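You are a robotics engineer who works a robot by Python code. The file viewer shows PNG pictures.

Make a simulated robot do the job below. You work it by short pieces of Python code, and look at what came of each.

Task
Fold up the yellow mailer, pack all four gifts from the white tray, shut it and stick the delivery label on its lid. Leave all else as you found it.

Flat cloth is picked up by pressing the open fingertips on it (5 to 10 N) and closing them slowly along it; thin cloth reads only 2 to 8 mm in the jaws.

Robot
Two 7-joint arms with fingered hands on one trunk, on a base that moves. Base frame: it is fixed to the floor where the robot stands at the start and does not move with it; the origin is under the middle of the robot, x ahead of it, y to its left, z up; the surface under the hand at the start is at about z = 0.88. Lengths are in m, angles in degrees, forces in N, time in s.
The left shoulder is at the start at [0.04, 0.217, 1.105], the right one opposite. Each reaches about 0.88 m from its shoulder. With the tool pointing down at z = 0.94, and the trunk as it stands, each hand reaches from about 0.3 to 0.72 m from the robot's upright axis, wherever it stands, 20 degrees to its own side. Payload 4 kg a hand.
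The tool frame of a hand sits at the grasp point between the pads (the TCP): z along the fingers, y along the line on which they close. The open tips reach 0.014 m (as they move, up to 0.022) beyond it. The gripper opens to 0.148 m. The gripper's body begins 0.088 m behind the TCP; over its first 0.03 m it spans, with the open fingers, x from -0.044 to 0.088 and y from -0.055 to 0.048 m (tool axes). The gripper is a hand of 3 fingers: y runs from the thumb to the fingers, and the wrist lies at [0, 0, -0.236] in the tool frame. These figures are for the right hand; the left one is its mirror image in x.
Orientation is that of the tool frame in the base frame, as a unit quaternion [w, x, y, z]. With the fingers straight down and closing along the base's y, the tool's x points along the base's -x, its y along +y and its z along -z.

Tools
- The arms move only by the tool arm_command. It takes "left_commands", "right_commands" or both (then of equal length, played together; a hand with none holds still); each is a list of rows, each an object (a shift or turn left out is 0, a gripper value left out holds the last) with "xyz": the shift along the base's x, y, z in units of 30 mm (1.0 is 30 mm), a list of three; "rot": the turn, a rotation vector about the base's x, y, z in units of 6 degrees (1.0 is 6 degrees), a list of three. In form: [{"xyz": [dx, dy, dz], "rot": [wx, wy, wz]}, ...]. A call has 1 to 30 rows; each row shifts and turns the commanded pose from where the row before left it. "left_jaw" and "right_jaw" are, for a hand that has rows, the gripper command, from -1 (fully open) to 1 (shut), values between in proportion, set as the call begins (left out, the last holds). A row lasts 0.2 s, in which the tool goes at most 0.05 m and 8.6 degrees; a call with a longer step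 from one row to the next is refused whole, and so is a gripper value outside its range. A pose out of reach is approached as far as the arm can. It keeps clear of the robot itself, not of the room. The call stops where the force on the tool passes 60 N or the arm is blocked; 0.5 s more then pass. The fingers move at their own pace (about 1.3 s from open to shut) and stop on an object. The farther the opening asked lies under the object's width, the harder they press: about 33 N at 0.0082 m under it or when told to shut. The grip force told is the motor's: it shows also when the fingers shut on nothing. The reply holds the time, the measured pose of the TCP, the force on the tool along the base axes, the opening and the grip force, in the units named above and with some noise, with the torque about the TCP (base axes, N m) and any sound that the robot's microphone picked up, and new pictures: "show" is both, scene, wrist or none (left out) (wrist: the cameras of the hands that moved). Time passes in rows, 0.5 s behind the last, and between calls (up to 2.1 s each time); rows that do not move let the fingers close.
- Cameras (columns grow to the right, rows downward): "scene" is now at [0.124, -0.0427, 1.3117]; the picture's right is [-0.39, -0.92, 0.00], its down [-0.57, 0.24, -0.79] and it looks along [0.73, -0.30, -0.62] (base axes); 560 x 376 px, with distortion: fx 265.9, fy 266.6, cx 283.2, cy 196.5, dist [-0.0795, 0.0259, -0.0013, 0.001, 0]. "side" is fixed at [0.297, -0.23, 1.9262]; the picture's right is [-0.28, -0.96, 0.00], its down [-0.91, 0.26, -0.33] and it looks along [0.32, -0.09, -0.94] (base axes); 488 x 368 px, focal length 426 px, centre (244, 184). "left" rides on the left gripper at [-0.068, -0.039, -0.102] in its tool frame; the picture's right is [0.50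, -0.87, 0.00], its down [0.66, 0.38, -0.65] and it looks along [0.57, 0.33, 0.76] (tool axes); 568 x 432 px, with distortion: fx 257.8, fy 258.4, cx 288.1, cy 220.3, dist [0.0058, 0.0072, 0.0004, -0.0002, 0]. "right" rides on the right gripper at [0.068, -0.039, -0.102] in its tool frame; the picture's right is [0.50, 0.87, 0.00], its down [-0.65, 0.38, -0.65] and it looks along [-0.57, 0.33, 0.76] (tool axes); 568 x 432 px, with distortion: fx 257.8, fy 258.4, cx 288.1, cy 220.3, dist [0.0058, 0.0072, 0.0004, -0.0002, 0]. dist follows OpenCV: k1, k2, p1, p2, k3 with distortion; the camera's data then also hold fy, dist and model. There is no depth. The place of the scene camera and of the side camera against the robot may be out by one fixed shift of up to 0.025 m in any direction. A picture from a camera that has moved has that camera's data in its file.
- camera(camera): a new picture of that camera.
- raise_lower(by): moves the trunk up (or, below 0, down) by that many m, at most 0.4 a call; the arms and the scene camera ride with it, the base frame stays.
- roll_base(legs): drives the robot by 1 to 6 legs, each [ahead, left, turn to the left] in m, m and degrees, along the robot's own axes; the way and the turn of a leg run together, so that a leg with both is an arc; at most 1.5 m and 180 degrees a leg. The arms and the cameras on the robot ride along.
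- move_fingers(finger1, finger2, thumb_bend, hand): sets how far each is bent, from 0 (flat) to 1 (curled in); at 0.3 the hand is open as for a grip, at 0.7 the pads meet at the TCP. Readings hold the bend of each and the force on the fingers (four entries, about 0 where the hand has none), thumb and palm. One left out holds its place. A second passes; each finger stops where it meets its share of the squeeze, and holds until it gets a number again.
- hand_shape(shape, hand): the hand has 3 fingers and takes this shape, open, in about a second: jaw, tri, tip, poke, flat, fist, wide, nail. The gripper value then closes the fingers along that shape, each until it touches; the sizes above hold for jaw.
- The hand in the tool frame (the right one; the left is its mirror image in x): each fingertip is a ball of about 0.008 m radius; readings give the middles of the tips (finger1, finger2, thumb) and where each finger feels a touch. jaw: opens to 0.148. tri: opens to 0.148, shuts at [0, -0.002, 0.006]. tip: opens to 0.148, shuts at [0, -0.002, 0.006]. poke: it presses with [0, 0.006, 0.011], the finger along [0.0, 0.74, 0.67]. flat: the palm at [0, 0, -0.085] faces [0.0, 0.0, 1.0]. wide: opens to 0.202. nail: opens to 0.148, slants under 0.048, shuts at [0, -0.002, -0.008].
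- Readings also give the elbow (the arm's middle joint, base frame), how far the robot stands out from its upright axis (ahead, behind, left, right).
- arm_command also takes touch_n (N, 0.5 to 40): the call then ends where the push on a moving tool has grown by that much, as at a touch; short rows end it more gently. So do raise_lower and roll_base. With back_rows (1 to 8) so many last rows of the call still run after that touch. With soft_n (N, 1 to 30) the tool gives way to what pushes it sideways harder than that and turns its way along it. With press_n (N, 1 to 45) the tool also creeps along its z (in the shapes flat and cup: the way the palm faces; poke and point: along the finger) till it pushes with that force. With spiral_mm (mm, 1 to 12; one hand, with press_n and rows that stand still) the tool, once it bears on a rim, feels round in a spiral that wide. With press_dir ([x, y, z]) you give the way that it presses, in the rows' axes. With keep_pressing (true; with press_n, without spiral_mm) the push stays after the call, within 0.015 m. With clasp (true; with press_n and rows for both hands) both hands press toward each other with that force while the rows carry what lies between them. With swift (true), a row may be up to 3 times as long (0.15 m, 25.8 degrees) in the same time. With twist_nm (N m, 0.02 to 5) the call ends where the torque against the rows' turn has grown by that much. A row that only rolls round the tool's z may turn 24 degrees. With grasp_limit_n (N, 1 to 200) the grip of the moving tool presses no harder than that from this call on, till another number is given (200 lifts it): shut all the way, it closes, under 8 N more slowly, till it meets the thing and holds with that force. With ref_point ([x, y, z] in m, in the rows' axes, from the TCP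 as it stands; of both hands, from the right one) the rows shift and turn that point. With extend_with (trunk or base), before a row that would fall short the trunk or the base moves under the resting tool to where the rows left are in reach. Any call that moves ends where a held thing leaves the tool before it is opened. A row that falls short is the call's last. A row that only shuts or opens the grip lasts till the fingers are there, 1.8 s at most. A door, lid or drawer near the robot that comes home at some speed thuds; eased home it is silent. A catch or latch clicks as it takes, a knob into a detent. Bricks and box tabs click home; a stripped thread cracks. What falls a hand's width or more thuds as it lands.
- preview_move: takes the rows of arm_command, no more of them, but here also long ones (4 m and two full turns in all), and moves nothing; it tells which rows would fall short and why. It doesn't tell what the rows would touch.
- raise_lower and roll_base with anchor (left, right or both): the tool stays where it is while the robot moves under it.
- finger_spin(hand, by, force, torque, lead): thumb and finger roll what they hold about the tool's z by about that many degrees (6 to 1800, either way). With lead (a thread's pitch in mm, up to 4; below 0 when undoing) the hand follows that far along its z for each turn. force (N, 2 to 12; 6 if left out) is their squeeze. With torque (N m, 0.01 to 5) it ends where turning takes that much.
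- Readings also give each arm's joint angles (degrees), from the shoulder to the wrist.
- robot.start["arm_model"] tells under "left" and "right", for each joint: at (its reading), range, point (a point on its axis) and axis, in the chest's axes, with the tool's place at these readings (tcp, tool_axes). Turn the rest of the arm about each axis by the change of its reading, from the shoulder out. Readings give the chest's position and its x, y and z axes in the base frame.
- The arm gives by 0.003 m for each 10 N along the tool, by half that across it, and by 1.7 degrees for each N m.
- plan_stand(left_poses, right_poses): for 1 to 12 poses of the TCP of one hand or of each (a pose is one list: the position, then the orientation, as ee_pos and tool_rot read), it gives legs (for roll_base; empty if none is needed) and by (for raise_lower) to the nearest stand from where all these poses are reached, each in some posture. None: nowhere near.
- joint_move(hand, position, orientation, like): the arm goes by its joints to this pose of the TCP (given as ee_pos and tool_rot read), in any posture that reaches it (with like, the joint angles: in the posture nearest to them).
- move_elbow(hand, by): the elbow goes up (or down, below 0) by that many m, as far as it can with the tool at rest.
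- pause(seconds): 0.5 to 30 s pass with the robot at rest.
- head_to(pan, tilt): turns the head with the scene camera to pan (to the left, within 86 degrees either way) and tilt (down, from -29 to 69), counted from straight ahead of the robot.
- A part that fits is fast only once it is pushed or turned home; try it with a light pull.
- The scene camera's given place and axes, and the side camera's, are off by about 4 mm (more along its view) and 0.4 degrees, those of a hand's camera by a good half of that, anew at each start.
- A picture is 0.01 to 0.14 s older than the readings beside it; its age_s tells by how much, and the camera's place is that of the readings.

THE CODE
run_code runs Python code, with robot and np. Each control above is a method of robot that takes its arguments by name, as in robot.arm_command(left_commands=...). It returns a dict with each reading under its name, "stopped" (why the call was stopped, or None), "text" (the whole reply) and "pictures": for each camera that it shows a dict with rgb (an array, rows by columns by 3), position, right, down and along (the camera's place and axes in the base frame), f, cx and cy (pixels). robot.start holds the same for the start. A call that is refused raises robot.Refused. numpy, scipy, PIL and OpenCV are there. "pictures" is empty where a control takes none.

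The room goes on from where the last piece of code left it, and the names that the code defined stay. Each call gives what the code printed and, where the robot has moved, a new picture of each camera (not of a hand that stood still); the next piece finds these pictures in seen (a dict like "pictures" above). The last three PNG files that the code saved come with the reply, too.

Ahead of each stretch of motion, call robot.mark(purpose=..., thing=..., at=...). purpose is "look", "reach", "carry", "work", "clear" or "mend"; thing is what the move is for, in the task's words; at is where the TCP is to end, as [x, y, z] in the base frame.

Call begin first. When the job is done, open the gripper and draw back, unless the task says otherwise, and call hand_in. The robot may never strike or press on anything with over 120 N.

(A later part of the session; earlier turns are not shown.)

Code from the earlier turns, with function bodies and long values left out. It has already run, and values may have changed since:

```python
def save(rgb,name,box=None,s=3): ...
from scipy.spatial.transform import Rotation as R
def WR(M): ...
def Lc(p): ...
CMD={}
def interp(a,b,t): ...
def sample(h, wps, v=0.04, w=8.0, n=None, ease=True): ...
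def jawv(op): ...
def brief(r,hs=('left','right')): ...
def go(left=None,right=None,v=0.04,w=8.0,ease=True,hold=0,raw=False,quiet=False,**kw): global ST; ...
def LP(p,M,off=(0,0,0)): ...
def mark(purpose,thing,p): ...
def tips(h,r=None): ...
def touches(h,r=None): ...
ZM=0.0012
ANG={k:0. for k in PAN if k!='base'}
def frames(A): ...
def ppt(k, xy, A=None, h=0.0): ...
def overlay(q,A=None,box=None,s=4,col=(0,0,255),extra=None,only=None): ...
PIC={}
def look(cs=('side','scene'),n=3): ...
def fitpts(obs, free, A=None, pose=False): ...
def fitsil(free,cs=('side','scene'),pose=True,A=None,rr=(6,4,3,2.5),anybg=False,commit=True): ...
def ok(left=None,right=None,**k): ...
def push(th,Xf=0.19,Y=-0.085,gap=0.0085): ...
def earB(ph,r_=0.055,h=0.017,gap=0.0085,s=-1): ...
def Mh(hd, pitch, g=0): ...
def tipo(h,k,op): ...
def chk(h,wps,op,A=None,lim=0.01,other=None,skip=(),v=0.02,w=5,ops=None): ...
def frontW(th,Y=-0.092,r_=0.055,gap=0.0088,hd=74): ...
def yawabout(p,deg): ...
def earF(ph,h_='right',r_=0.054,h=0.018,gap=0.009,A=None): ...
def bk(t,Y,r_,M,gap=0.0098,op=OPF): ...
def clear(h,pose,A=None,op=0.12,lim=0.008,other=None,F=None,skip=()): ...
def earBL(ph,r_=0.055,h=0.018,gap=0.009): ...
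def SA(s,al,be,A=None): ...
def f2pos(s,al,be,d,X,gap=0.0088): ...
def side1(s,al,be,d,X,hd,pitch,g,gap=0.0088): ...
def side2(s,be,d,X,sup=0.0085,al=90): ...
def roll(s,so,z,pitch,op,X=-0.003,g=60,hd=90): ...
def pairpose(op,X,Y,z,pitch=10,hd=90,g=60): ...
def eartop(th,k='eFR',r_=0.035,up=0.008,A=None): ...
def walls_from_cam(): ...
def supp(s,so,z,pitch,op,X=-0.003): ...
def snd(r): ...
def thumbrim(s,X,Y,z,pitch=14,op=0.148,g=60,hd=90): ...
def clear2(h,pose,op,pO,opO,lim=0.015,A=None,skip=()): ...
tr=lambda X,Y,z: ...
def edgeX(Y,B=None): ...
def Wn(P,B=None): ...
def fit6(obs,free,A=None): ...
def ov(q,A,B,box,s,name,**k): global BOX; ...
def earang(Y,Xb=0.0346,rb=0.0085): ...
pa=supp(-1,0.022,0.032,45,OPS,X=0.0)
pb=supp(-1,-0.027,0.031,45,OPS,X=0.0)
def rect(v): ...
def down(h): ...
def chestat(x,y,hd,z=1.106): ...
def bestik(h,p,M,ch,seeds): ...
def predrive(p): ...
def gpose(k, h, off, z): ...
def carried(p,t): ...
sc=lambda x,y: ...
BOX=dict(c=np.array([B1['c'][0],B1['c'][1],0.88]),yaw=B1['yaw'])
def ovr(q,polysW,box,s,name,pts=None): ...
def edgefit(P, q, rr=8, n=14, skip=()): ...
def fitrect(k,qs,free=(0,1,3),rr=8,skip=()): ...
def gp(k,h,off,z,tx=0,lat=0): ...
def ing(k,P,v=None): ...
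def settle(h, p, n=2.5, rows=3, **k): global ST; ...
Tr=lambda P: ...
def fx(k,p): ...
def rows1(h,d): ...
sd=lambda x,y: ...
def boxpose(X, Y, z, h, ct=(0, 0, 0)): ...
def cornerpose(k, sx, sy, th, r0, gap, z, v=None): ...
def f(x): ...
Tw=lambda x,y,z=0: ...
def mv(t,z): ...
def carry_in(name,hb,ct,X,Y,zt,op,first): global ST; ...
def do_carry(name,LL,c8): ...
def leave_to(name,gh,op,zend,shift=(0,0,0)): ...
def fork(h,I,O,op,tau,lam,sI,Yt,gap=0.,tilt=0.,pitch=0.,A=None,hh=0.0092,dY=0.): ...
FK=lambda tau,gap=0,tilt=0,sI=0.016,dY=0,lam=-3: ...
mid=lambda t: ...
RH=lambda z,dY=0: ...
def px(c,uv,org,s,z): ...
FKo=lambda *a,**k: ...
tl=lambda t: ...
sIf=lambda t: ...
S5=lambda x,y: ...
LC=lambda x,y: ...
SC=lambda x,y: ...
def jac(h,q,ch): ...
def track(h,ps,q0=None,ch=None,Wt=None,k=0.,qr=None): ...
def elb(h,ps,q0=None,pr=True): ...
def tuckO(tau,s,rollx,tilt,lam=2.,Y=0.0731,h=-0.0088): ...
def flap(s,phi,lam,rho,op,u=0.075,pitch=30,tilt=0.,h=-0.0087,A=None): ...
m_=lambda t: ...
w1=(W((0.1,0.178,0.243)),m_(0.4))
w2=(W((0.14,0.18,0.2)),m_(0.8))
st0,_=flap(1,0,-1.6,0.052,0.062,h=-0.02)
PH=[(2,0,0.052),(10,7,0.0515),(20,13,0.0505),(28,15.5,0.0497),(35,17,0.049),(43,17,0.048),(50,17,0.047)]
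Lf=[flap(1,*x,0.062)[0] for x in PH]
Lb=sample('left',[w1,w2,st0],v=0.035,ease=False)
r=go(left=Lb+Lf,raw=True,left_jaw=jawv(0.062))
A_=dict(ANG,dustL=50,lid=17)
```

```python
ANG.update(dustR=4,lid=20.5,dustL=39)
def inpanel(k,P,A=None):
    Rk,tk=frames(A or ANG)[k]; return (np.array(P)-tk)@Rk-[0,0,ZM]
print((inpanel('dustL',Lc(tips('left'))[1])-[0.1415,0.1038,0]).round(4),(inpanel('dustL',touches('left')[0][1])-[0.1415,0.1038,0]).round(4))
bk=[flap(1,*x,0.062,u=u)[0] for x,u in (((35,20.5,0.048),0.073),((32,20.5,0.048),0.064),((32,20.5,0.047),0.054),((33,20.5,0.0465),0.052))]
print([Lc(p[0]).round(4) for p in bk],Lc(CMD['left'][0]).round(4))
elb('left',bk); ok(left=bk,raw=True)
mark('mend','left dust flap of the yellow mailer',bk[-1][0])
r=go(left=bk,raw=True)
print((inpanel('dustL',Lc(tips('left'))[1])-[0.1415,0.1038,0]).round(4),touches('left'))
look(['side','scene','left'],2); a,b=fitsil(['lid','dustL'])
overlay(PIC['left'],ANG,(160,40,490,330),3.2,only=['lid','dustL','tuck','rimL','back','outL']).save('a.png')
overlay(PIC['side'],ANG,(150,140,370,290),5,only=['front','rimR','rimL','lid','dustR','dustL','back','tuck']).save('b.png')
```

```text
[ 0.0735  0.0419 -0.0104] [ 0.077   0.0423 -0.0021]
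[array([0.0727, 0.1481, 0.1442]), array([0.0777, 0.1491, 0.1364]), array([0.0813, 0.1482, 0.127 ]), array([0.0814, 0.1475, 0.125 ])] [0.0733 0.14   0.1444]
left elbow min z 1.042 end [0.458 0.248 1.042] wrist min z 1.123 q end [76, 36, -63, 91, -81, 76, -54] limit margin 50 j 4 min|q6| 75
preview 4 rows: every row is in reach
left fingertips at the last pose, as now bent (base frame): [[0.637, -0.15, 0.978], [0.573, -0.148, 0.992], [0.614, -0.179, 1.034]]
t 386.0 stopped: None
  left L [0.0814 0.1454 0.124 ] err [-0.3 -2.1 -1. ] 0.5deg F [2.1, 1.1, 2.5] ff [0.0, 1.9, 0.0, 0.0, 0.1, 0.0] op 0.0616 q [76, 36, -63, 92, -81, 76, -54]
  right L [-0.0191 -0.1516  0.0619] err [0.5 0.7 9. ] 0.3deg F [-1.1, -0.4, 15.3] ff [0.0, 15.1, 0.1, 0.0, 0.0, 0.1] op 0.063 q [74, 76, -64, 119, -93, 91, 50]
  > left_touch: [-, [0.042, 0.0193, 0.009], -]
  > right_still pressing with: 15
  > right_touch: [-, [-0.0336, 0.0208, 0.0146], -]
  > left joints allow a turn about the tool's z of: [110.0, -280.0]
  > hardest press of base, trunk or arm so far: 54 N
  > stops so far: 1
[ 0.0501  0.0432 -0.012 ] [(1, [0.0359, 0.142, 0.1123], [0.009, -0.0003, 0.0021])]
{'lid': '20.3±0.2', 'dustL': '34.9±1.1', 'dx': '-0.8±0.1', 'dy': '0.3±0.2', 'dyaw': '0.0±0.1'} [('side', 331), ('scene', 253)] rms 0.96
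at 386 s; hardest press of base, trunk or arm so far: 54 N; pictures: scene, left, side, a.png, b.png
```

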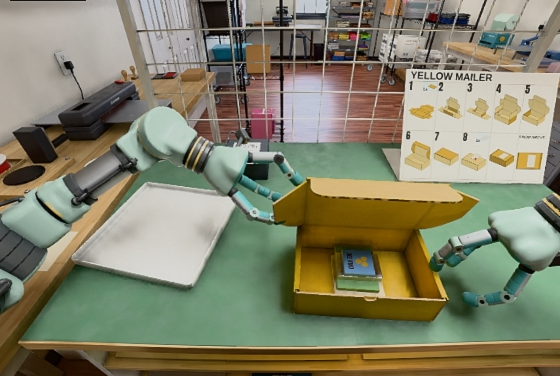

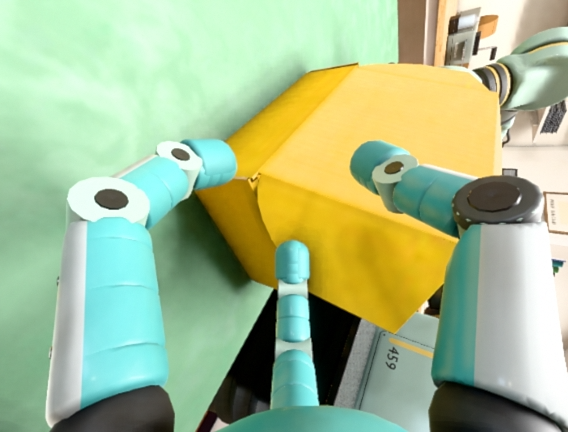

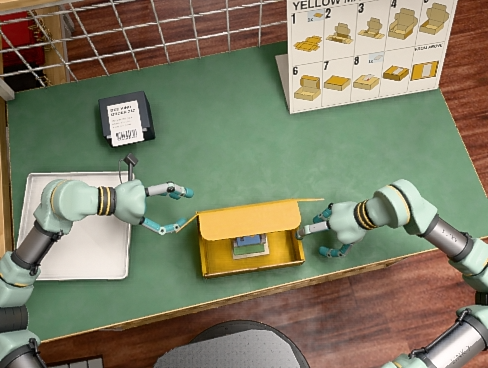

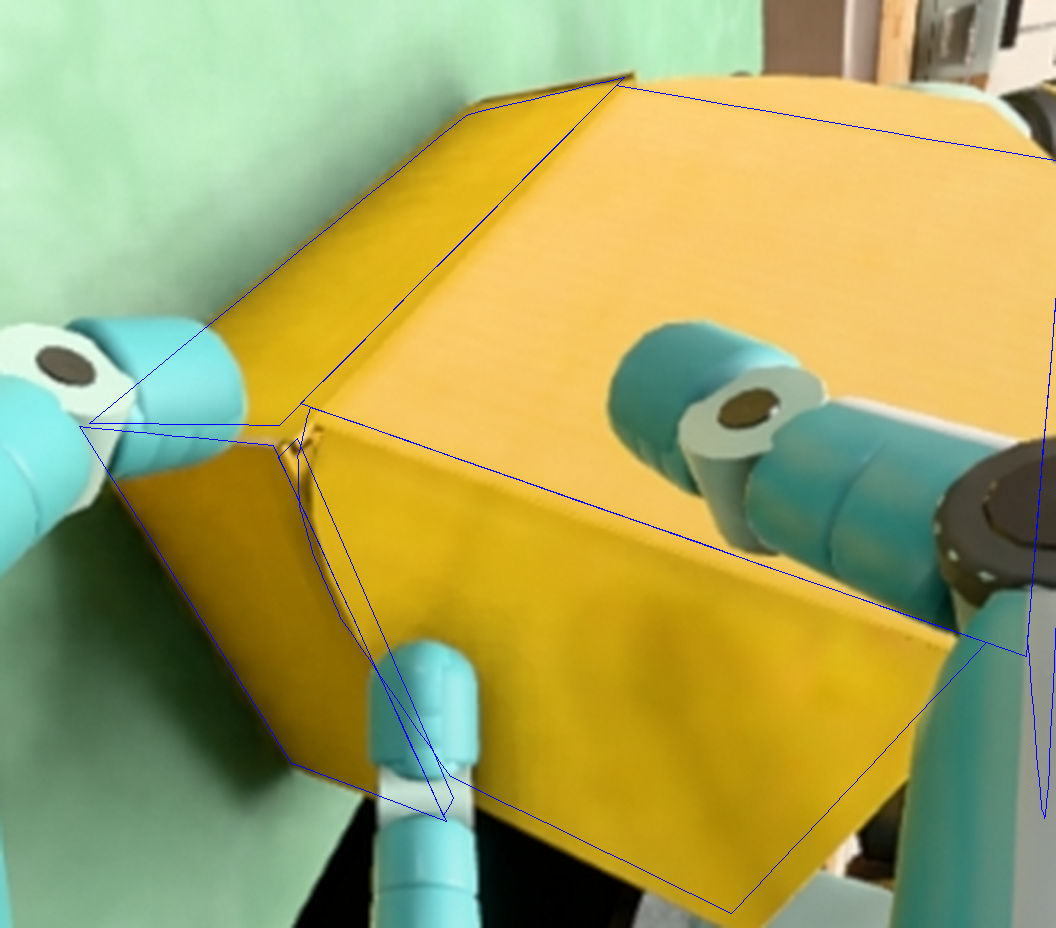

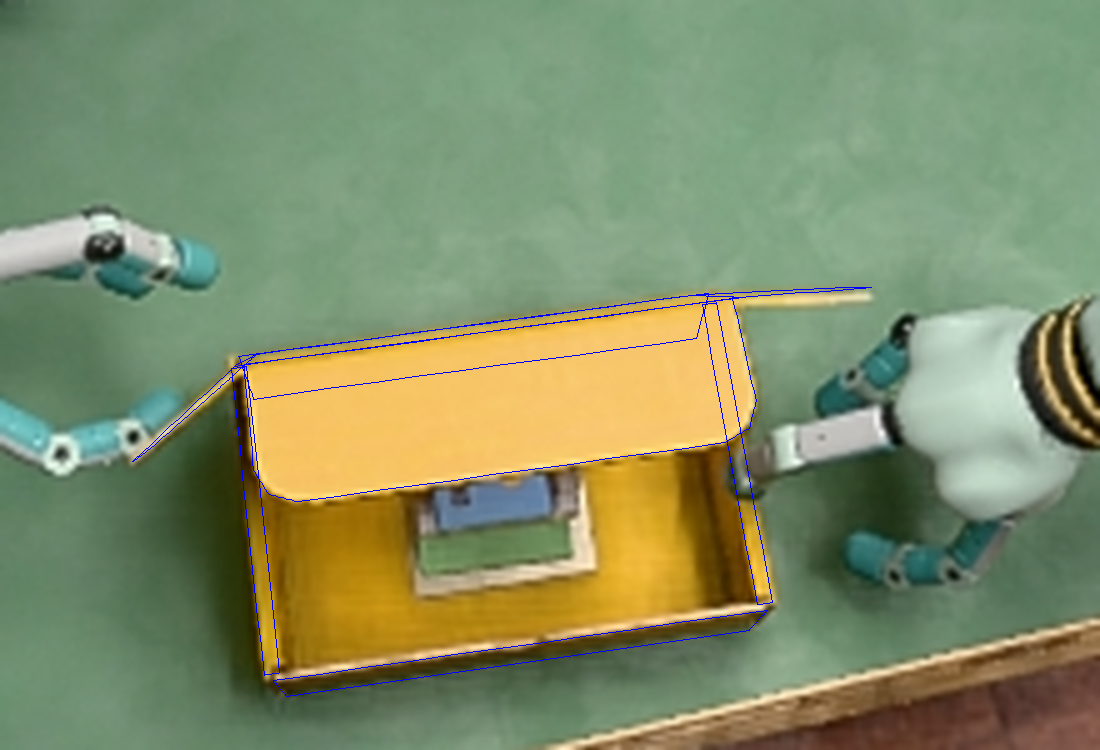

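```python
pf=[flap(1,*x,0.062,u=u,h=-0.0102)[0] for x,u in (((42,18.5,0.044),0.054),((50,16.5,0.043),0.057),((60,15,0.0425),0.06),((71,14,0.042),0.062),((82,13,0.0415),0.064))]
print([Lc(p[0]).round(4) for p in pf],Lc(CMD['left'][0]).round(4))
elb('left',pf); ok(left=pf,raw=True)
mark('work','left dust flap of the yellow mailer',pf[-1][0])
r=go(left=pf,raw=True,touch_n=5)
print(Lc(tips('left')).round(4),touches('left'))
look(['side','scene','left'],2)
A_=dict(ANG,dustL=82,lid=13) if not r['stopped'] else ANG
overlay(PIC['left'],A_,(160,40,490,330),3.2,only=['lid','dustL','tuck','rimL','back','outL']).save('a.png')
overlay(PIC['side'],A_,(150,140,370,290),5,only=['front','rimR','rimL','lid','dustR','dustL','back','tuck']).save('b.png')
```

```text
[array([0.079 , 0.1439, 0.126 ]), array([0.0758, 0.1404, 0.128 ]), array([0.0715, 0.1355, 0.1301]), array([0.0675, 0.129 , 0.1314]), array([0.0649, 0.1218, 0.133 ])] [0.0823 0.1473 0.125 ]
left elbow min z 1.042 end [0.462 0.243 1.044] wrist min z 1.124 q end [76, 35, -64, 96, -83, 72, -40] limit margin 47 j 4 min|q6| 71
preview 5 rows: every row is in reach
left fingertips at the last pose, as now bent (base frame): [[0.613, -0.17, 0.983], [0.548, -0.173, 1.003], [0.597, -0.201, 1.041]]
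t 387.8 stopped: None
  left L [0.066  0.1224 0.1317] err [ 1.1  0.4 -1.3] 0.6deg F [2.0, 2.4, -1.2] ff [0.0, 2.5, 0.1, 0.0, 0.1, 0.0] op 0.0627 q [76, 35, -64, 97, -83, 72, -40]
  right L [-0.0182 -0.1522  0.0619] err [0.6 0.2 9. ] 0.2deg F [-1.5, -2.6, 14.9] ff [0.1, 14.9, 0.0, 0.1, 0.0, 0.0] op 0.0629 q [74, 76, -64, 119, -93, 91, 50]
  > left_touch: [-, [0.0395, 0.0144, 0.015], -]
  > right_still pressing with: 15
  > right_touch: [-, [-0.0361, 0.0217, 0.0153], -]
  > left joints allow a turn about the tool's z of: [130.0, -280.0]
  > hardest press of base, trunk or arm so far: 54 N
  > stops so far: 1
[[0.0912 0.1322 0.1033]
 [0.026  0.1201 0.1249]
 [0.0802 0.0989 0.1606]] [(1, [0.0239, 0.1093, 0.1245], [0.0037, -0.004, 0.0095])]
at 388 s; hardest press of base, trunk or arm so far: 54 N; pictures: scene, left, side, a.png, b.png
```

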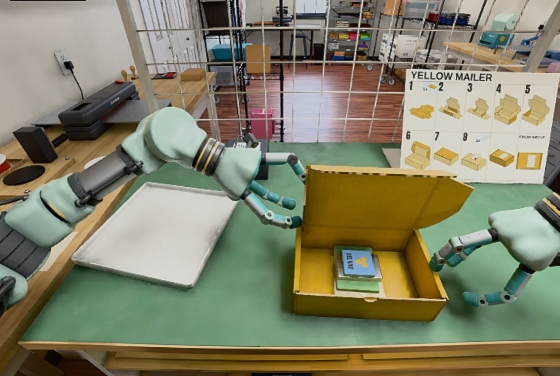

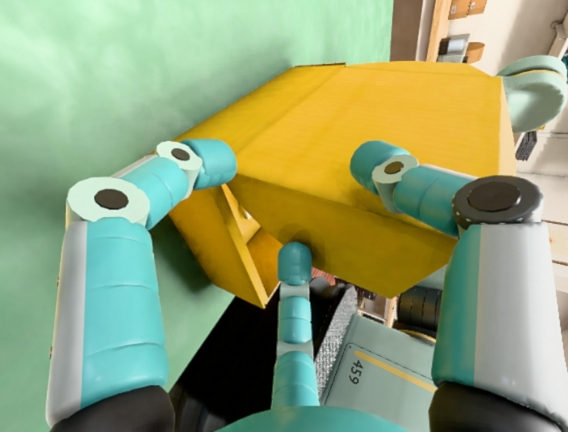

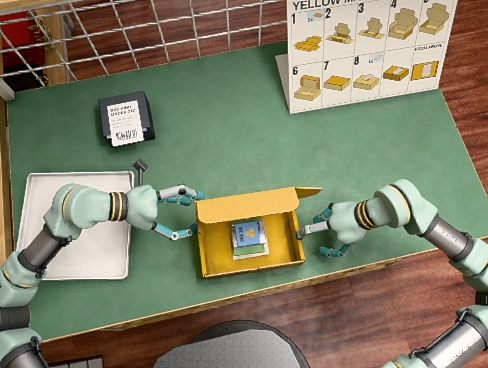

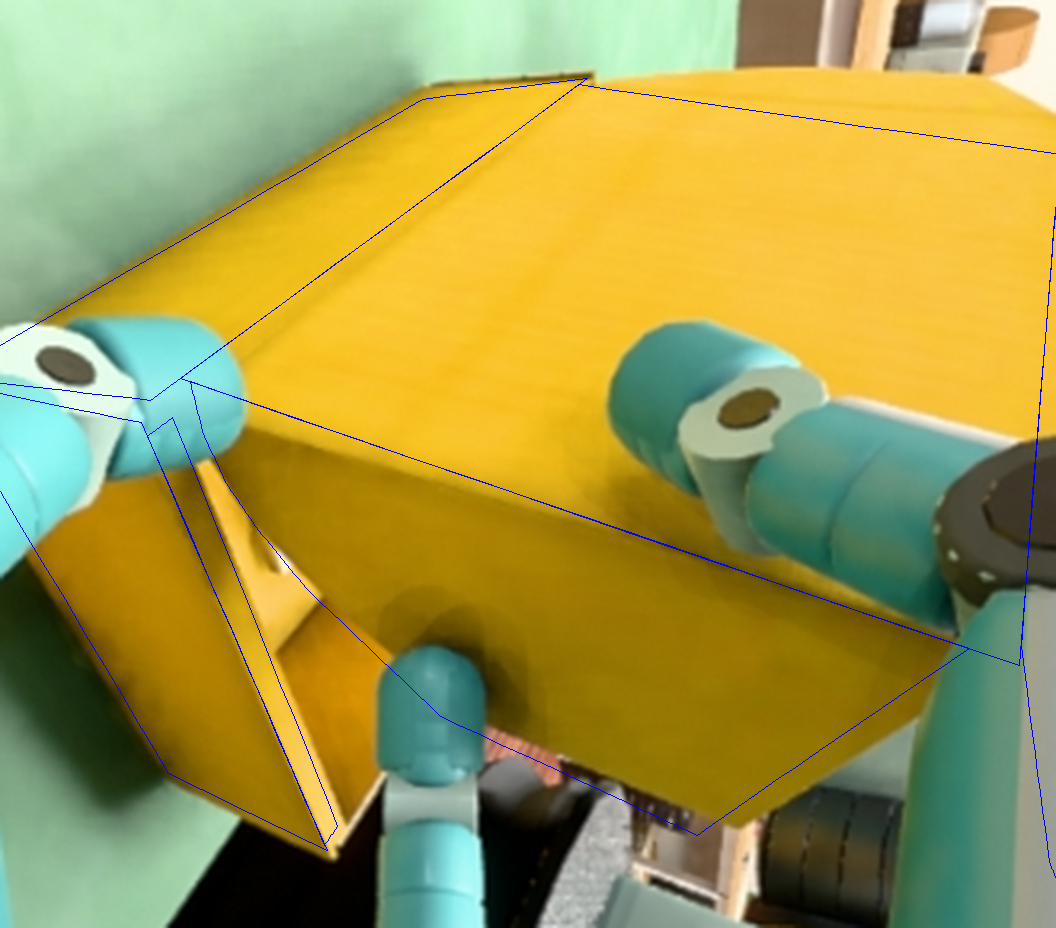

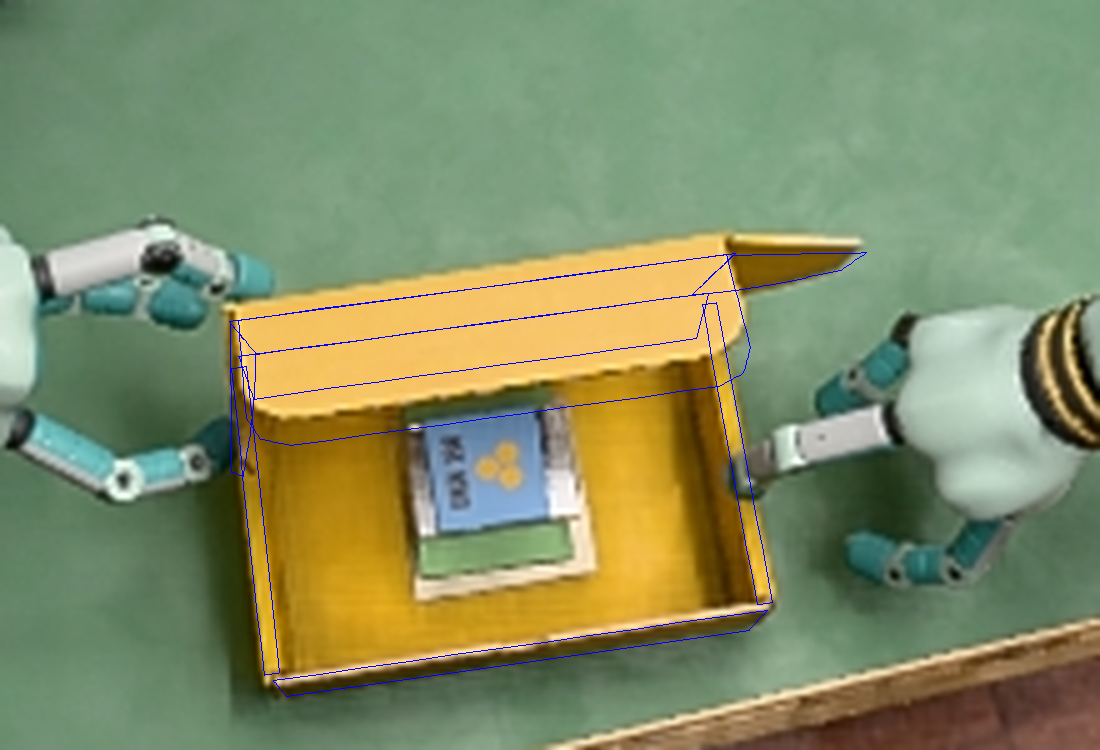

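```python
ANG.update(dustL=85,lid=10); a,b=fitsil(['lid']); lam=float(ANG['lid'])
print((inpanel('dustL',Lc(tips('left'))[1])-[0.1415,0.1038,0]).round(4),(inpanel('lid',Lc(tips('left')))-[0.1415,0,0]).round(4))
def pinchp(s,op,Y,lam,u=0.066,gap=0.,A=None):
    # pair on the lid's outer face, f2 in front; Y = f2's place along the lid
    hand='left' if s>0 else 'right'; A=dict(A or ANG,lid=lam); M=WR(np.eye(3)).T@flap(s,90,lam,0.04,op,tilt=None,A=A)[0][1]; w=1.5*(op/2+0.008)-0.009-gap
    return LP(ppt('lid',(0.1415+u,s*Y),A,w),M,tipo(hand,'f2',op))
pa=[flap(1,*x,0.062,u=u,h=-0.0102,tilt=None)[0] for x,u in (((95,lam,0.043),0.065),((106,lam,0.042),0.066),((116,lam,0.042),0.066))]
pb=[pinchp(1,0.046,Y,lam) for Y in (0.089,0.084)]
pc_=[pinchp(1,0.025,Y,lam) for Y in (0.077,0.071,0.068)]
for p_,op in [(x,0.062) for x in pa]+[(x,0.046) for x in pb]+[(x,0.025) for x in pc_]:
    T=np.array([Lc(p_[0]+p_[1]@tipo('left',k,op)) for k in ('f1','f2','th')]); print(op,Lc(p_[0]).round(4),(inpanel('lid',T)-[0.1415,0,0]).round(3).tolist(),clear('left',p_,ANG,op,0.005,skip=('dustL',)))
elb('left',pa+pb+pc_); ok(left=pa+pb+pc_,raw=True)
```

```text
{'lid': '9.6±0.1', 'dx': '-1.0±0.2', 'dy': '1.2±0.1', 'dyaw': '0.4±0.1'} [('side', 290), ('scene', 259)] rms 0.91
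[ 0.0615  0.043  -0.0113] [[ 0.0321  0.1305 -0.0204]
 [ 0.0615  0.1188  0.0419]
 [ 0.0904  0.0972 -0.016 ]]
Traceback (most recent call last):
  File "code224", line 7, in <module>
    pa=[flap(1,*x,0.062,u=u,h=-0.0102,tilt=None)[0] for x,u in (((95,lam,0.043),0.065),((106,lam,0.042),0.066),((116,lam,0.042),0.066))]
        ~~~~^^^^^^^^^^^^^^^^^^^^^^^^^^^^^^^^^^^^
  File "code218", line 3, in flap
    M=Mh(-s*(90-tilt),pitch,0); want=frames(A)['lid'][0][:,2]; a=tipo(hand,'f2',op)*[1,1,0]; a/=np.linalg.norm(a)
             ~~^~~~~
TypeError: unsupported operand type(s) for -: 'int' and 'NoneType'
at 388 s; hardest press of base, trunk or arm so far: 54 N; pictures: none, as the robot has not moved
```

```python
def flap(s,phi,lam,rho,op,u=0.075,pitch=30,tilt=None,h=-0.0102,A=None):
    hand='left' if s>0 else 'right'; k='dustL' if s>0 else 'dustR'; A=dict(A or ANG,lid=lam); A[k]=phi
    Rl=frames(A)['lid'][0]; want,up=Rl[:,2],Rl[:,0]; a=tipo(hand,'f2',op)*[1,1,0]; a/=np.linalg.norm(a)
    z=-s*np.array([0,1.,0])*np.cos(np.radians(pitch))-up*np.sin(np.radians(pitch)) if tilt is None else Mh(-s*(90-tilt),pitch,0)[:,2]
    e=want-z*(want@z); e/=np.linalg.norm(e); M=np.c_[e,np.cross(z,e),z]@np.c_[a,np.cross([0,0,1.],a),[0,0,1.]].T
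    return LP(ppt(k,(0.1415+u,s*(0.1038+rho)),A,h),M,tipo(hand,'f2',op)),A
pa=[flap(1,*x,0.062,u=u)[0] for x,u in (((95,lam,0.043),0.064),((106,lam,0.042),0.065),((116,lam,0.042),0.066))]
pb=[pinchp(1,0.046,Y,lam) for Y in (0.089,0.084)]
pc_=[pinchp(1,0.025,Y,lam) for Y in (0.077,0.071,0.068)]
for p_,op in [(x,0.062) for x in pa]+[(x,0.046) for x in pb]+[(x,0.025) for x in pc_]:
    T=np.array([Lc(p_[0]+p_[1]@tipo('left',k,op)) for k in ('f1','f2','th')]); print(op,Lc(p_[0]).round(4),(inpanel('lid',T)-[0.1415,0,0]).round(3).tolist(),clear('left',p_,ANG,op,0.005,skip=('dustL',)))
elb('left',pa+pb+pc_); ok(left=pa+pb+pc_,raw=True)
```

```text
0.062 [0.0642 0.1154 0.1349] [[0.035, 0.127, -0.015], [0.064, 0.11, 0.044], [0.093, 0.093, -0.015]] {}
0.062 [0.0646 0.1072 0.1359] [[0.036, 0.119, -0.015], [0.065, 0.102, 0.043], [0.094, 0.085, -0.015]] {}
0.062 [0.0655 0.0998 0.137 ] [[0.037, 0.111, -0.016], [0.066, 0.095, 0.042], [0.095, 0.078, -0.016]] {}
0.046 [0.0622 0.0942 0.1367] [[0.043, 0.102, -0.009], [0.066, 0.089, 0.037], [0.089, 0.076, -0.009]] {'f1d-lid': 1, 'f1T-lid': 0, 'thm-lid': 4, 'thd-lid': 1, 'thT-lid': 0}
0.046 [0.0622 0.0892 0.1367] [[0.043, 0.097, -0.009], [0.066, 0.084, 0.038], [0.089, 0.071, -0.009]] {'f1d-lid': 1, 'f1T-lid': 0, 'thm-lid': 4, 'thd-lid': 1, 'thT-lid': 0}
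0.025 [0.0674 0.0822 0.1373] [[0.051, 0.086, -0.009], [0.066, 0.077, 0.022], [0.081, 0.068, -0.009]] {'f1d-lid': 1, 'f1T-lid': 0, 'thd-lid': 1, 'thT-lid': 0}
0.025 [0.0674 0.0762 0.1373] [[0.051, 0.08, -0.009], [0.066, 0.071, 0.022], [0.081, 0.062, -0.009]] {'f1d-lid': 1, 'f1T-lid': 0, 'thd-lid': 1, 'thT-lid': 0}
0.025 [0.0674 0.0732 0.1373] [[0.051, 0.077, -0.009], [0.066, 0.068, 0.022], [0.081, 0.059, -0.009]] {'f1d-lid': 1, 'f1T-lid': 0, 'thd-lid': 1, 'thT-lid': 0}
left elbow min z 1.043 end [0.474 0.218 1.045] wrist min z 1.132 q end [77, 30, -65, 100, -89, 64, -24] limit margin 42 j 4 min|q6| 64
preview 8 rows: every row is in reach
left fingertips at the last pose, as now bent (base frame): [[0.606, -0.215, 0.987], [0.541, -0.223, 1.009], [0.594, -0.247, 1.045]]
at 388 s; hardest press of base, trunk or arm so far: 54 N; pictures: scene, side
```

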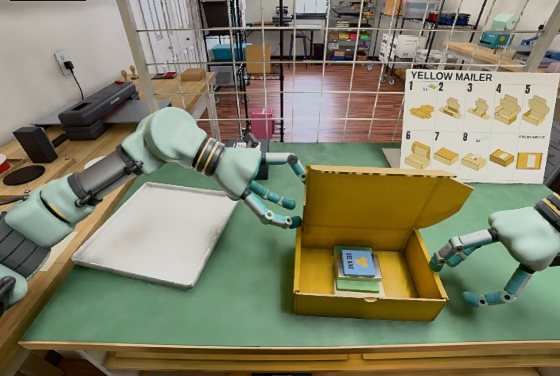

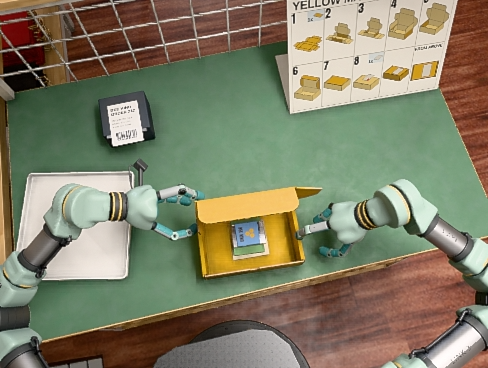

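```python
mark('work','left dust flap of the yellow mailer',pc_[-1][0])
r=go(left=pa,raw=True,quiet=True); brief(r,('left',))
if not r['stopped']:
    r=go(left=pb,raw=True,left_jaw=jawv(0.046),grasp_limit_n=20)
print((inpanel('lid',Lc(tips('left')))-[0.1415,0,0]).round(4),touches('left'))
look(['side','scene','left'],2)
A_=dict(ANG,dustL=130)
overlay(PIC['scene'],A_,(260,110,480,335),4.5,only=['front','rimR','rimL','lid','dustR','dustL','back','tuck']).save('c.png')
```

```text
t 389.0 stopped: None
  left L [0.0655 0.0993 0.1369] err [-0.  -0.4 -0.1] 0.3deg F [0.1, 1.9, -0.2] ff [0.0, 1.4, 0.0, 0.1, 0.0, 0.1] op 0.0619 q [76, 34, -64, 102, -87, 66, -27]
  > left_touch: [-, [0.0375, 0.0154, 0.0156], -]
  > right_still pressing with: 15
  > right_touch: [-, [-0.0337, 0.022, 0.0156], -]
  > left joints allow a turn about the tool's z of: [140.0, -200.0]
  > hardest press of base, trunk or arm so far: 54 N
  > stops so far: 1
t 390.0 stopped: None
  left L [0.0622 0.0894 0.1344] err [ 0.   0.2 -2.3] 0.2deg F [0.6, 1.5, -0.3] ff [0.2, 1.8, 0.1, 0.0, 1.7, 0.0] op 0.0479 q [76, 33, -64, 102, -88, 65, -25]
  right L [-0.0183 -0.1529  0.0616] err [0.5 0.5 8.7] 0.3deg F [-2.0, -1.9, 14.4] ff [0.0, 14.4, 0.0, 0.1, 0.1, 0.0] op 0.0632 q [74, 76, -64, 119, -93, 91, 50]
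  > left_touch: [-, [0.0276, 0.0116, 0.0154], [0.0063, -0.0265, 0.0054]]
  > right_still pressing with: 15
  > right_touch: [-, [-0.0333, 0.0212, 0.0153], -]
  > left joints allow a turn about the tool's z of: [140.0, -200.0]
  > hardest press of base, trunk or arm so far: 54 N
  > stops so far: 1
[[ 0.0442  0.0976 -0.0059]
 [ 0.0635  0.0849  0.0374]
 [ 0.0863  0.0713 -0.0087]] [(1, [0.0332, 0.0742, 0.1265], [0.0014, -0.0042, 0.0098]), (2, [0.0675, 0.0717, 0.1551], [0.0067, 0.0037, -0.0005])]
at 390 s; hardest press of base, trunk or arm so far: 54 N; pictures: scene, left, side, c.png
```

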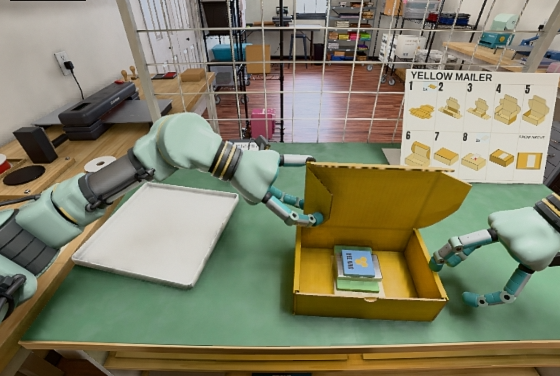

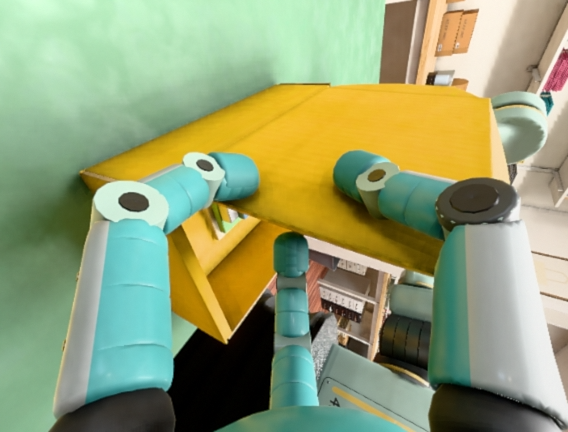

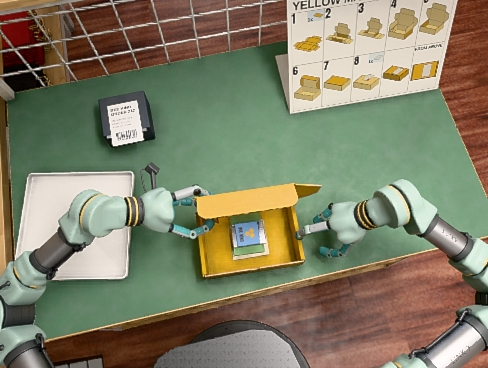

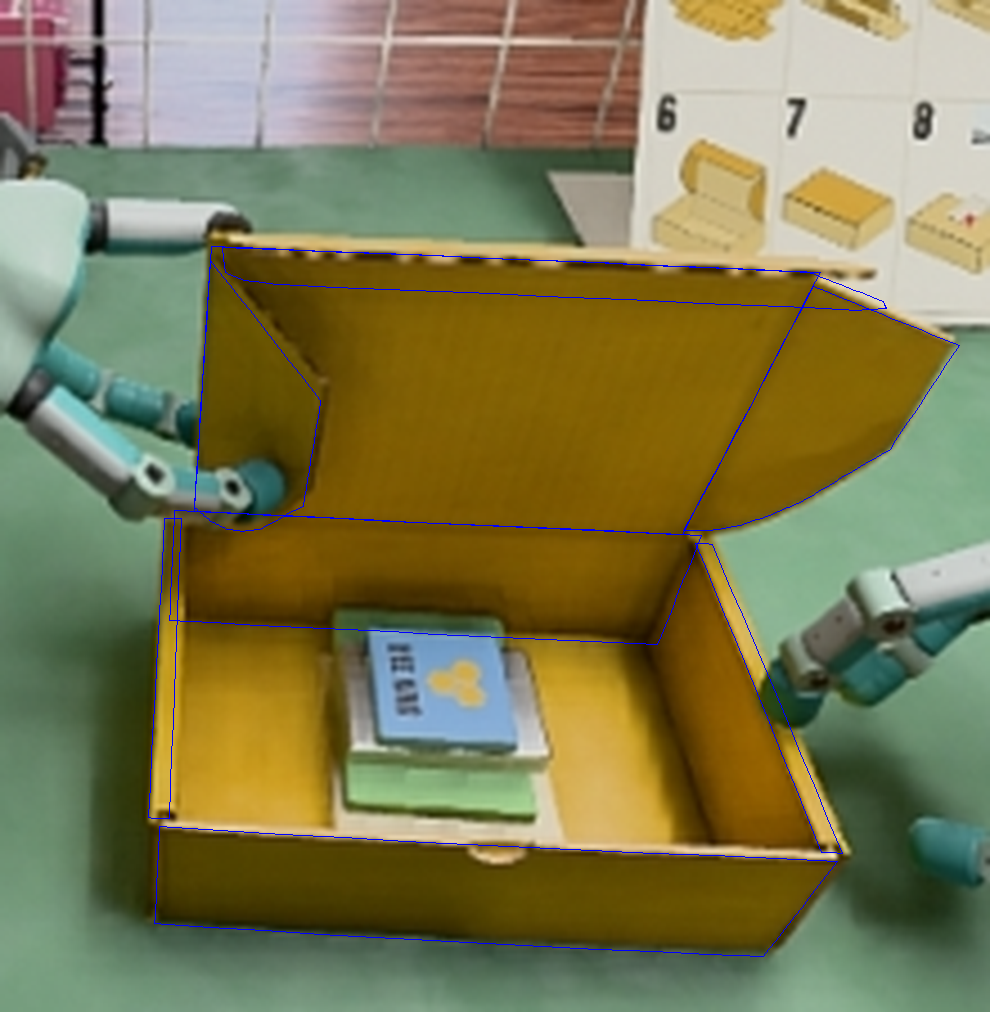

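```python
r=go(left=pc_,raw=True,left_jaw=jawv(0.025),hold=2)
print((inpanel('lid',Lc(tips('left')))-[0.1415,0,0]).round(4),touches('left'))
look(['side','scene','left'],3); ANG.update(dustL=160); a,b=fitsil(['lid'])
overlay(PIC['scene'],ANG,(260,110,480,335),4.5,only=['front','rimR','rimL','lid','dustR','dustL','back','tuck']).save('c.png')
```

```text
t 391.6 stopped: None
  left L [0.0668 0.0715 0.1369] err [-0.9 -1.6 -0.4] 0.2deg F [0.2, 1.2, 1.1] ff [0.3, 1.7, 0.1, 0.0, 1.8, 0.1] op 0.0357 q [77, 30, -65, 101, -90, 64, -24]
  right L [-0.0182 -0.1528  0.0616] err [0.6 0.5 8.7] 0.3deg F [-2.2, -0.2, 15.0] ff [0.1, 14.6, 0.1, 0.0, 0.0, 0.1] op 0.0632 q [74, 76, -64, 119, -93, 91, 50]
  > left_mean force: [0.09, 1.08, -0.04]
  > left_touch: [[-0.0109, 0.0144, 0.0037], [0.0145, 0.0092, 0.0065], [0.0066, -0.0208, 0.0041]]
  > right_mean force: [-1.52, -1.02, 14.87]
  > right_still pressing with: 15
  > right_touch: [-, [-0.0344, 0.0221, 0.0148], -]
  > left joints allow a turn about the tool's z of: [140.0, -200.0]
  > hardest press of base, trunk or arm so far: 54 N
  > stops so far: 1
[[ 0.0513  0.0762 -0.0086]
 [ 0.0653  0.0676  0.0264]
 [ 0.0845  0.0572 -0.0096]] [(0, [0.0711, 0.0772, 0.1199], [0.0069, 0.0046, -0.0009]), (1, [0.0502, 0.0663, 0.131], [-0.0062, -0.0038, 0.0014]), (2, [0.0694, 0.0574, 0.1538], [0.0062, 0.003, -0.0005])]
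{'lid': '6.2±0.1', 'dx': '0.0±0.2', 'dy': '0.3±0.1', 'dyaw': '0.1±0.1'} [('side', 296), ('scene', 226)] rms 0.99
at 392 s; hardest press of base, trunk or arm so far: 54 N; pictures: scene, left, side, c.png
```

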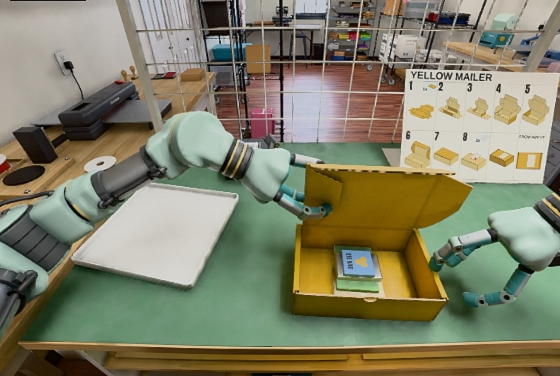

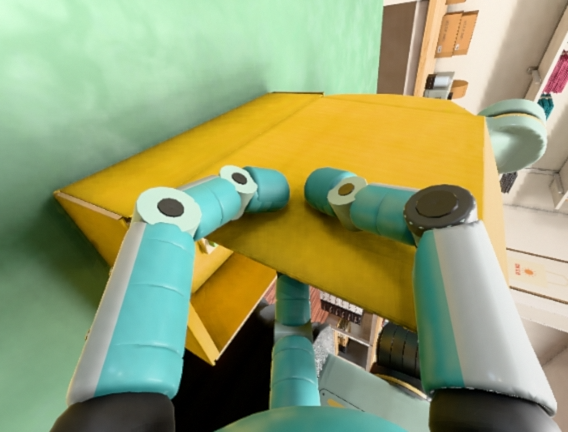

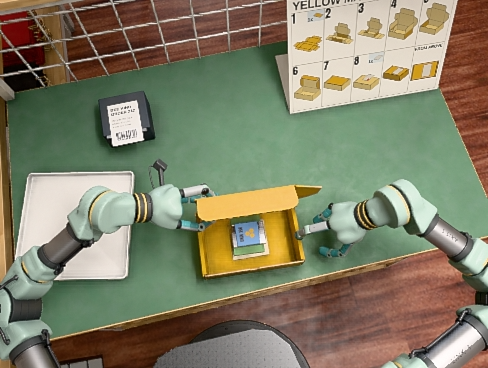

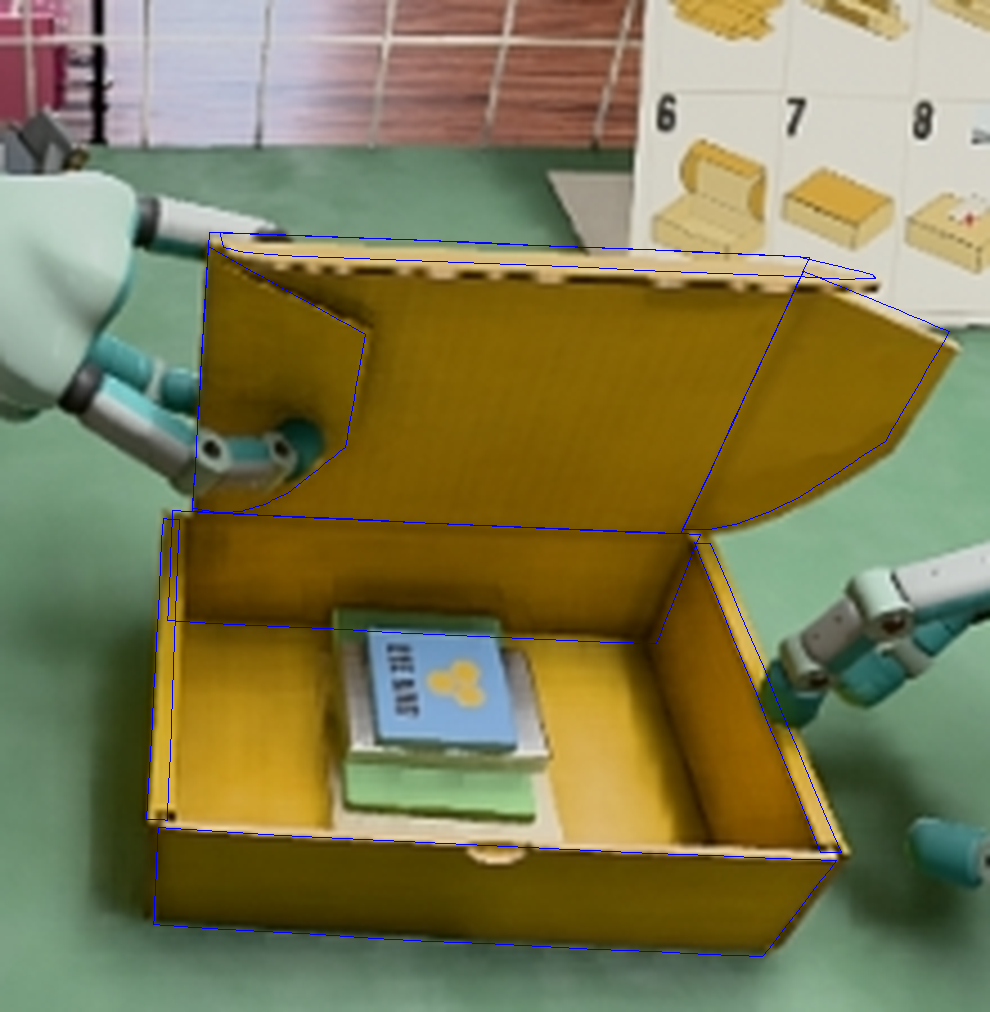

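```python
rr=robot.camera(camera='left'); print({k:rr[k] for k in rr if k.startswith('left_') and k in('left_opening','left_fingertips','left_finger forces')})
obs=[('scene','dustL',(0.2589,0.1632),SC(372,330)),('scene','dustR',(0.2589,-0.1632),SC(958,346)),('scene','tuck',(0.343,-0.095),SC(875,288)),('scene','lid',(0.2853,0.1038),SC(210,246))]
A_,x=fitpts(obs,['lid','tuck','dustL'],dict(ANG,lid=9.5))
overlay(PIC['scene'],A_,(290,150,380,240),10,only=['lid','dustL','tuck']).save('a.png')
overlay(PIC['side'],A_,(150,140,370,290),5,only=['front','rimR','rimL','lid','dustR','dustL','back','tuck']).save('b.png')
```

```text
{}
{'lid': 8.7, 'tuck': 57.9, 'dustL': 168.8} res [-0.2, -0.0, -0.6, -1.1, 2.1, 0.3, -0.2, -0.7]
at 392 s; hardest press of base, trunk or arm so far: 54 N; pictures: a.png, b.png
```

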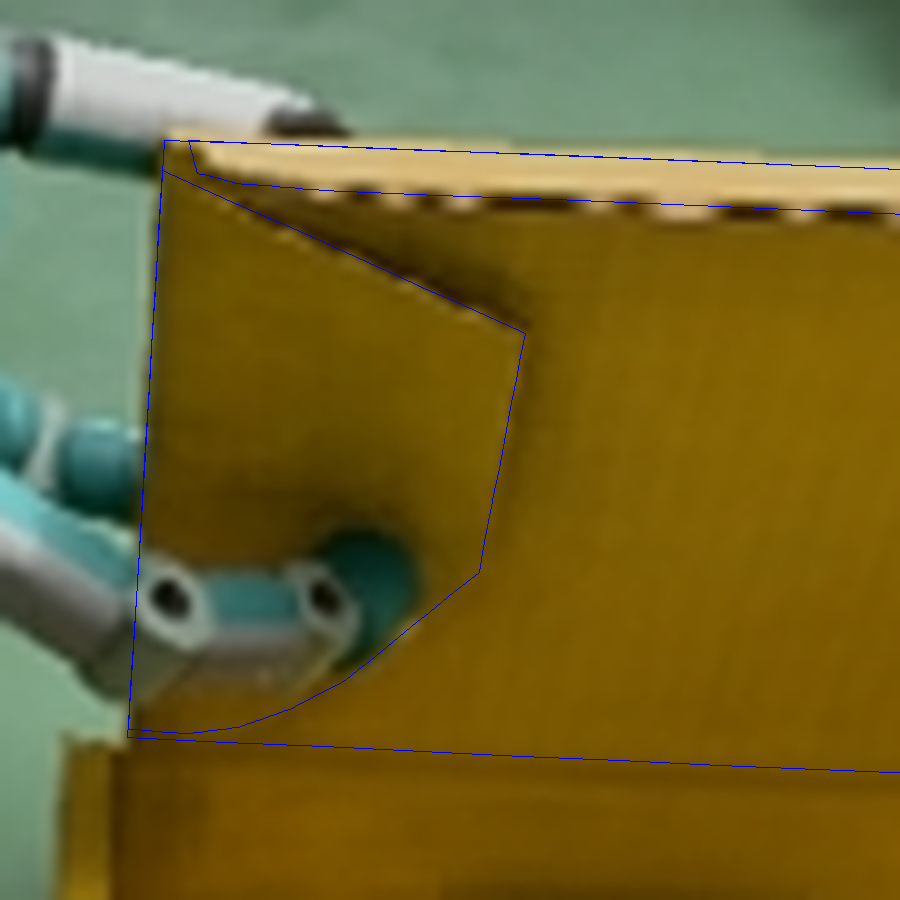

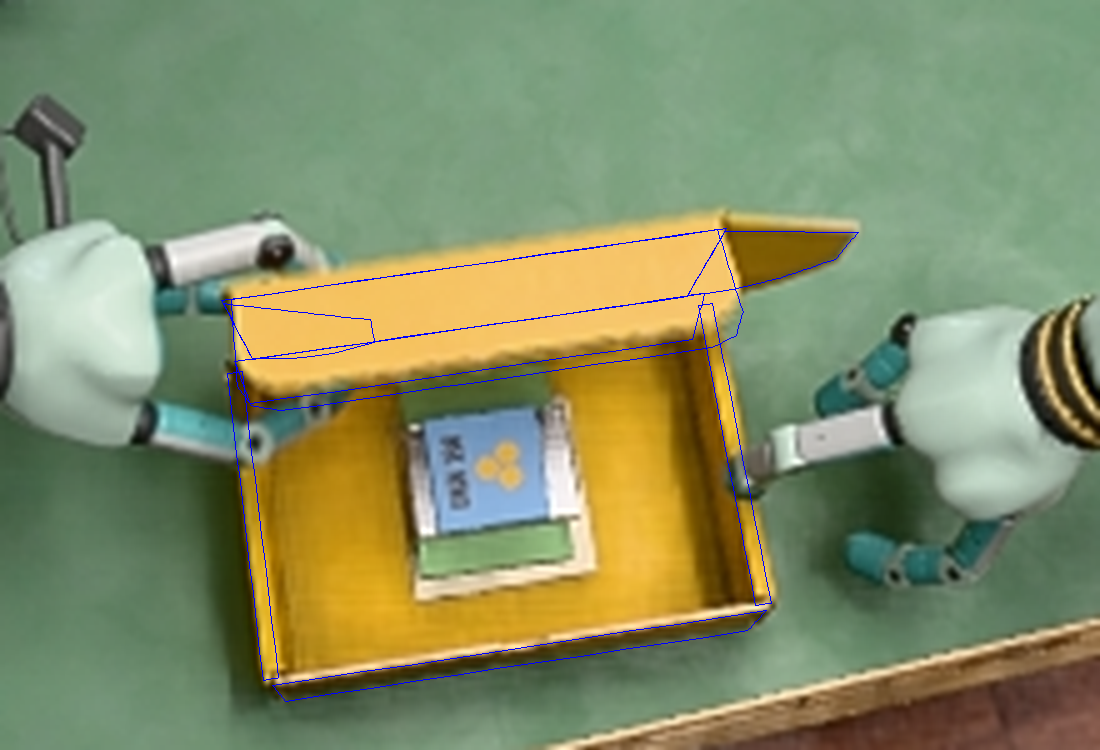

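```python
ANG.update(lid=7.5,tuck=60); lam=7.5
r1=[pinchp(1,0.064,Y,lam,gap=0.004) for Y in (0.078,0.095,0.112,0.13)]
LH=lambda z,dY=0,X=-0.02,pt=50:LP((X,0.1195+dY,z),Mh(-90,pt,180),tipo('left','th',0.064))
r2=(r1[-1][0]+WR(np.eye(3))@[-0.012,0.018,0.002],interp(r1[-1],LH(0.1),0.1)[1])
print(np.degrees(R.from_matrix(LH(0.1)[1]@r1[-1][1].T).magnitude()))
for p_ in r1+[r2]: print(clear('left',p_,dict(ANG,dustL=88),0.064,0.008))
elb('left',r1+[r2]); ok(left=r1+[r2],raw=True)
mark('clear','left dust flap of the yellow mailer',r2[0])
r=go(left=r1+[r2],raw=True,left_jaw=jawv(0.064),grasp_limit_n=60)
look(['side','scene','left'],3); ANG.update(dustL=90); a,b=fitsil(['lid'])
overlay(PIC['scene'],ANG,(260,110,480,335),4.5,only=['front','rimR','rimL','lid','dustR','dustL','back','tuck']).save('c.png')
overlay(PIC['side'],ANG,(150,140,370,290),5,only=['front','rimR','rimL','lid','dustR','dustL','back','tuck']).save('b.png')
```

```text
33.041034763339496
{'f1d-lid': 5, 'f1T-lid': 4, 'thp-lid': 7, 'thm-lid': 6, 'thd-lid': 5, 'thT-lid': 4, 'f1d-dustL': 5, 'f1T-dustL': 7, 'f2m-dustL': -9, 'f2d-dustL': 2, 'thp-dustL': 7}
{'f1T-lid': 7, 'thm-lid': 6, 'thd-lid': 5, 'thT-lid': 4, 'f1T-dustL': 7, 'f2m-dustL': 1, 'f2d-dustL': -9, 'f2T-dustL': 2, 'thm-dustL': 7}
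{'thd-lid': 5, 'thT-lid': 4, 'f2d-dustL': 1, 'f2T-dustL': -2, 'thd-dustL': 5, 'thT-dustL': 7}
{'thT-lid': 7, 'thT-dustL': 7}
{}
left elbow min z 1.045 end [0.444 0.275 1.052] wrist min z 1.135 q end [77, 40, -63, 102, -83, 72, -35] limit margin 41 j 4 min|q6| 65
preview 5 rows: every row is in reach
left fingertips at the last pose, as now bent (base frame): [[0.584, -0.14, 1.01], [0.563, -0.142, 1.015], [0.581, -0.152, 1.028]]
t 393.9 stopped: None
  left L [0.0525 0.1513 0.1362] err [ 0.1 -1.9 -2.9] 0.2deg F [0.2, 0.4, 0.2] ff [0.0, 0.1, 0.1, 0.1, 0.0, 0.0] op 0.0644 q [77, 40, -63, 103, -84, 72, -34]
  right L [-0.0189 -0.1526  0.0616] err [0.3 1.  8.7] 0.3deg F [-1.4, 0.1, 16.3] ff [0.1, 15.5, 0.1, 0.1, 0.1, 0.0] op 0.0632 q [74, 76, -64, 119, -93, 91, 50]
  > right_still pressing with: 15
  > right_touch: [-, [-0.0336, 0.0219, 0.0149], -]
  > left joints allow a turn about the tool's z of: [130.0, -210.0]
  > hardest press of base, trunk or arm so far: 54 N
  > stops so far: 1
{'lid': '5.6±0.1', 'dx': '-0.0±0.2', 'dy': '1.0±0.2', 'dyaw': '0.0±0.1'} [('side', 319), ('scene', 281)] rms 0.89
at 394 s; hardest press of base, trunk or arm so far: 54 N; pictures: scene, left, side, c.png, b.png
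```

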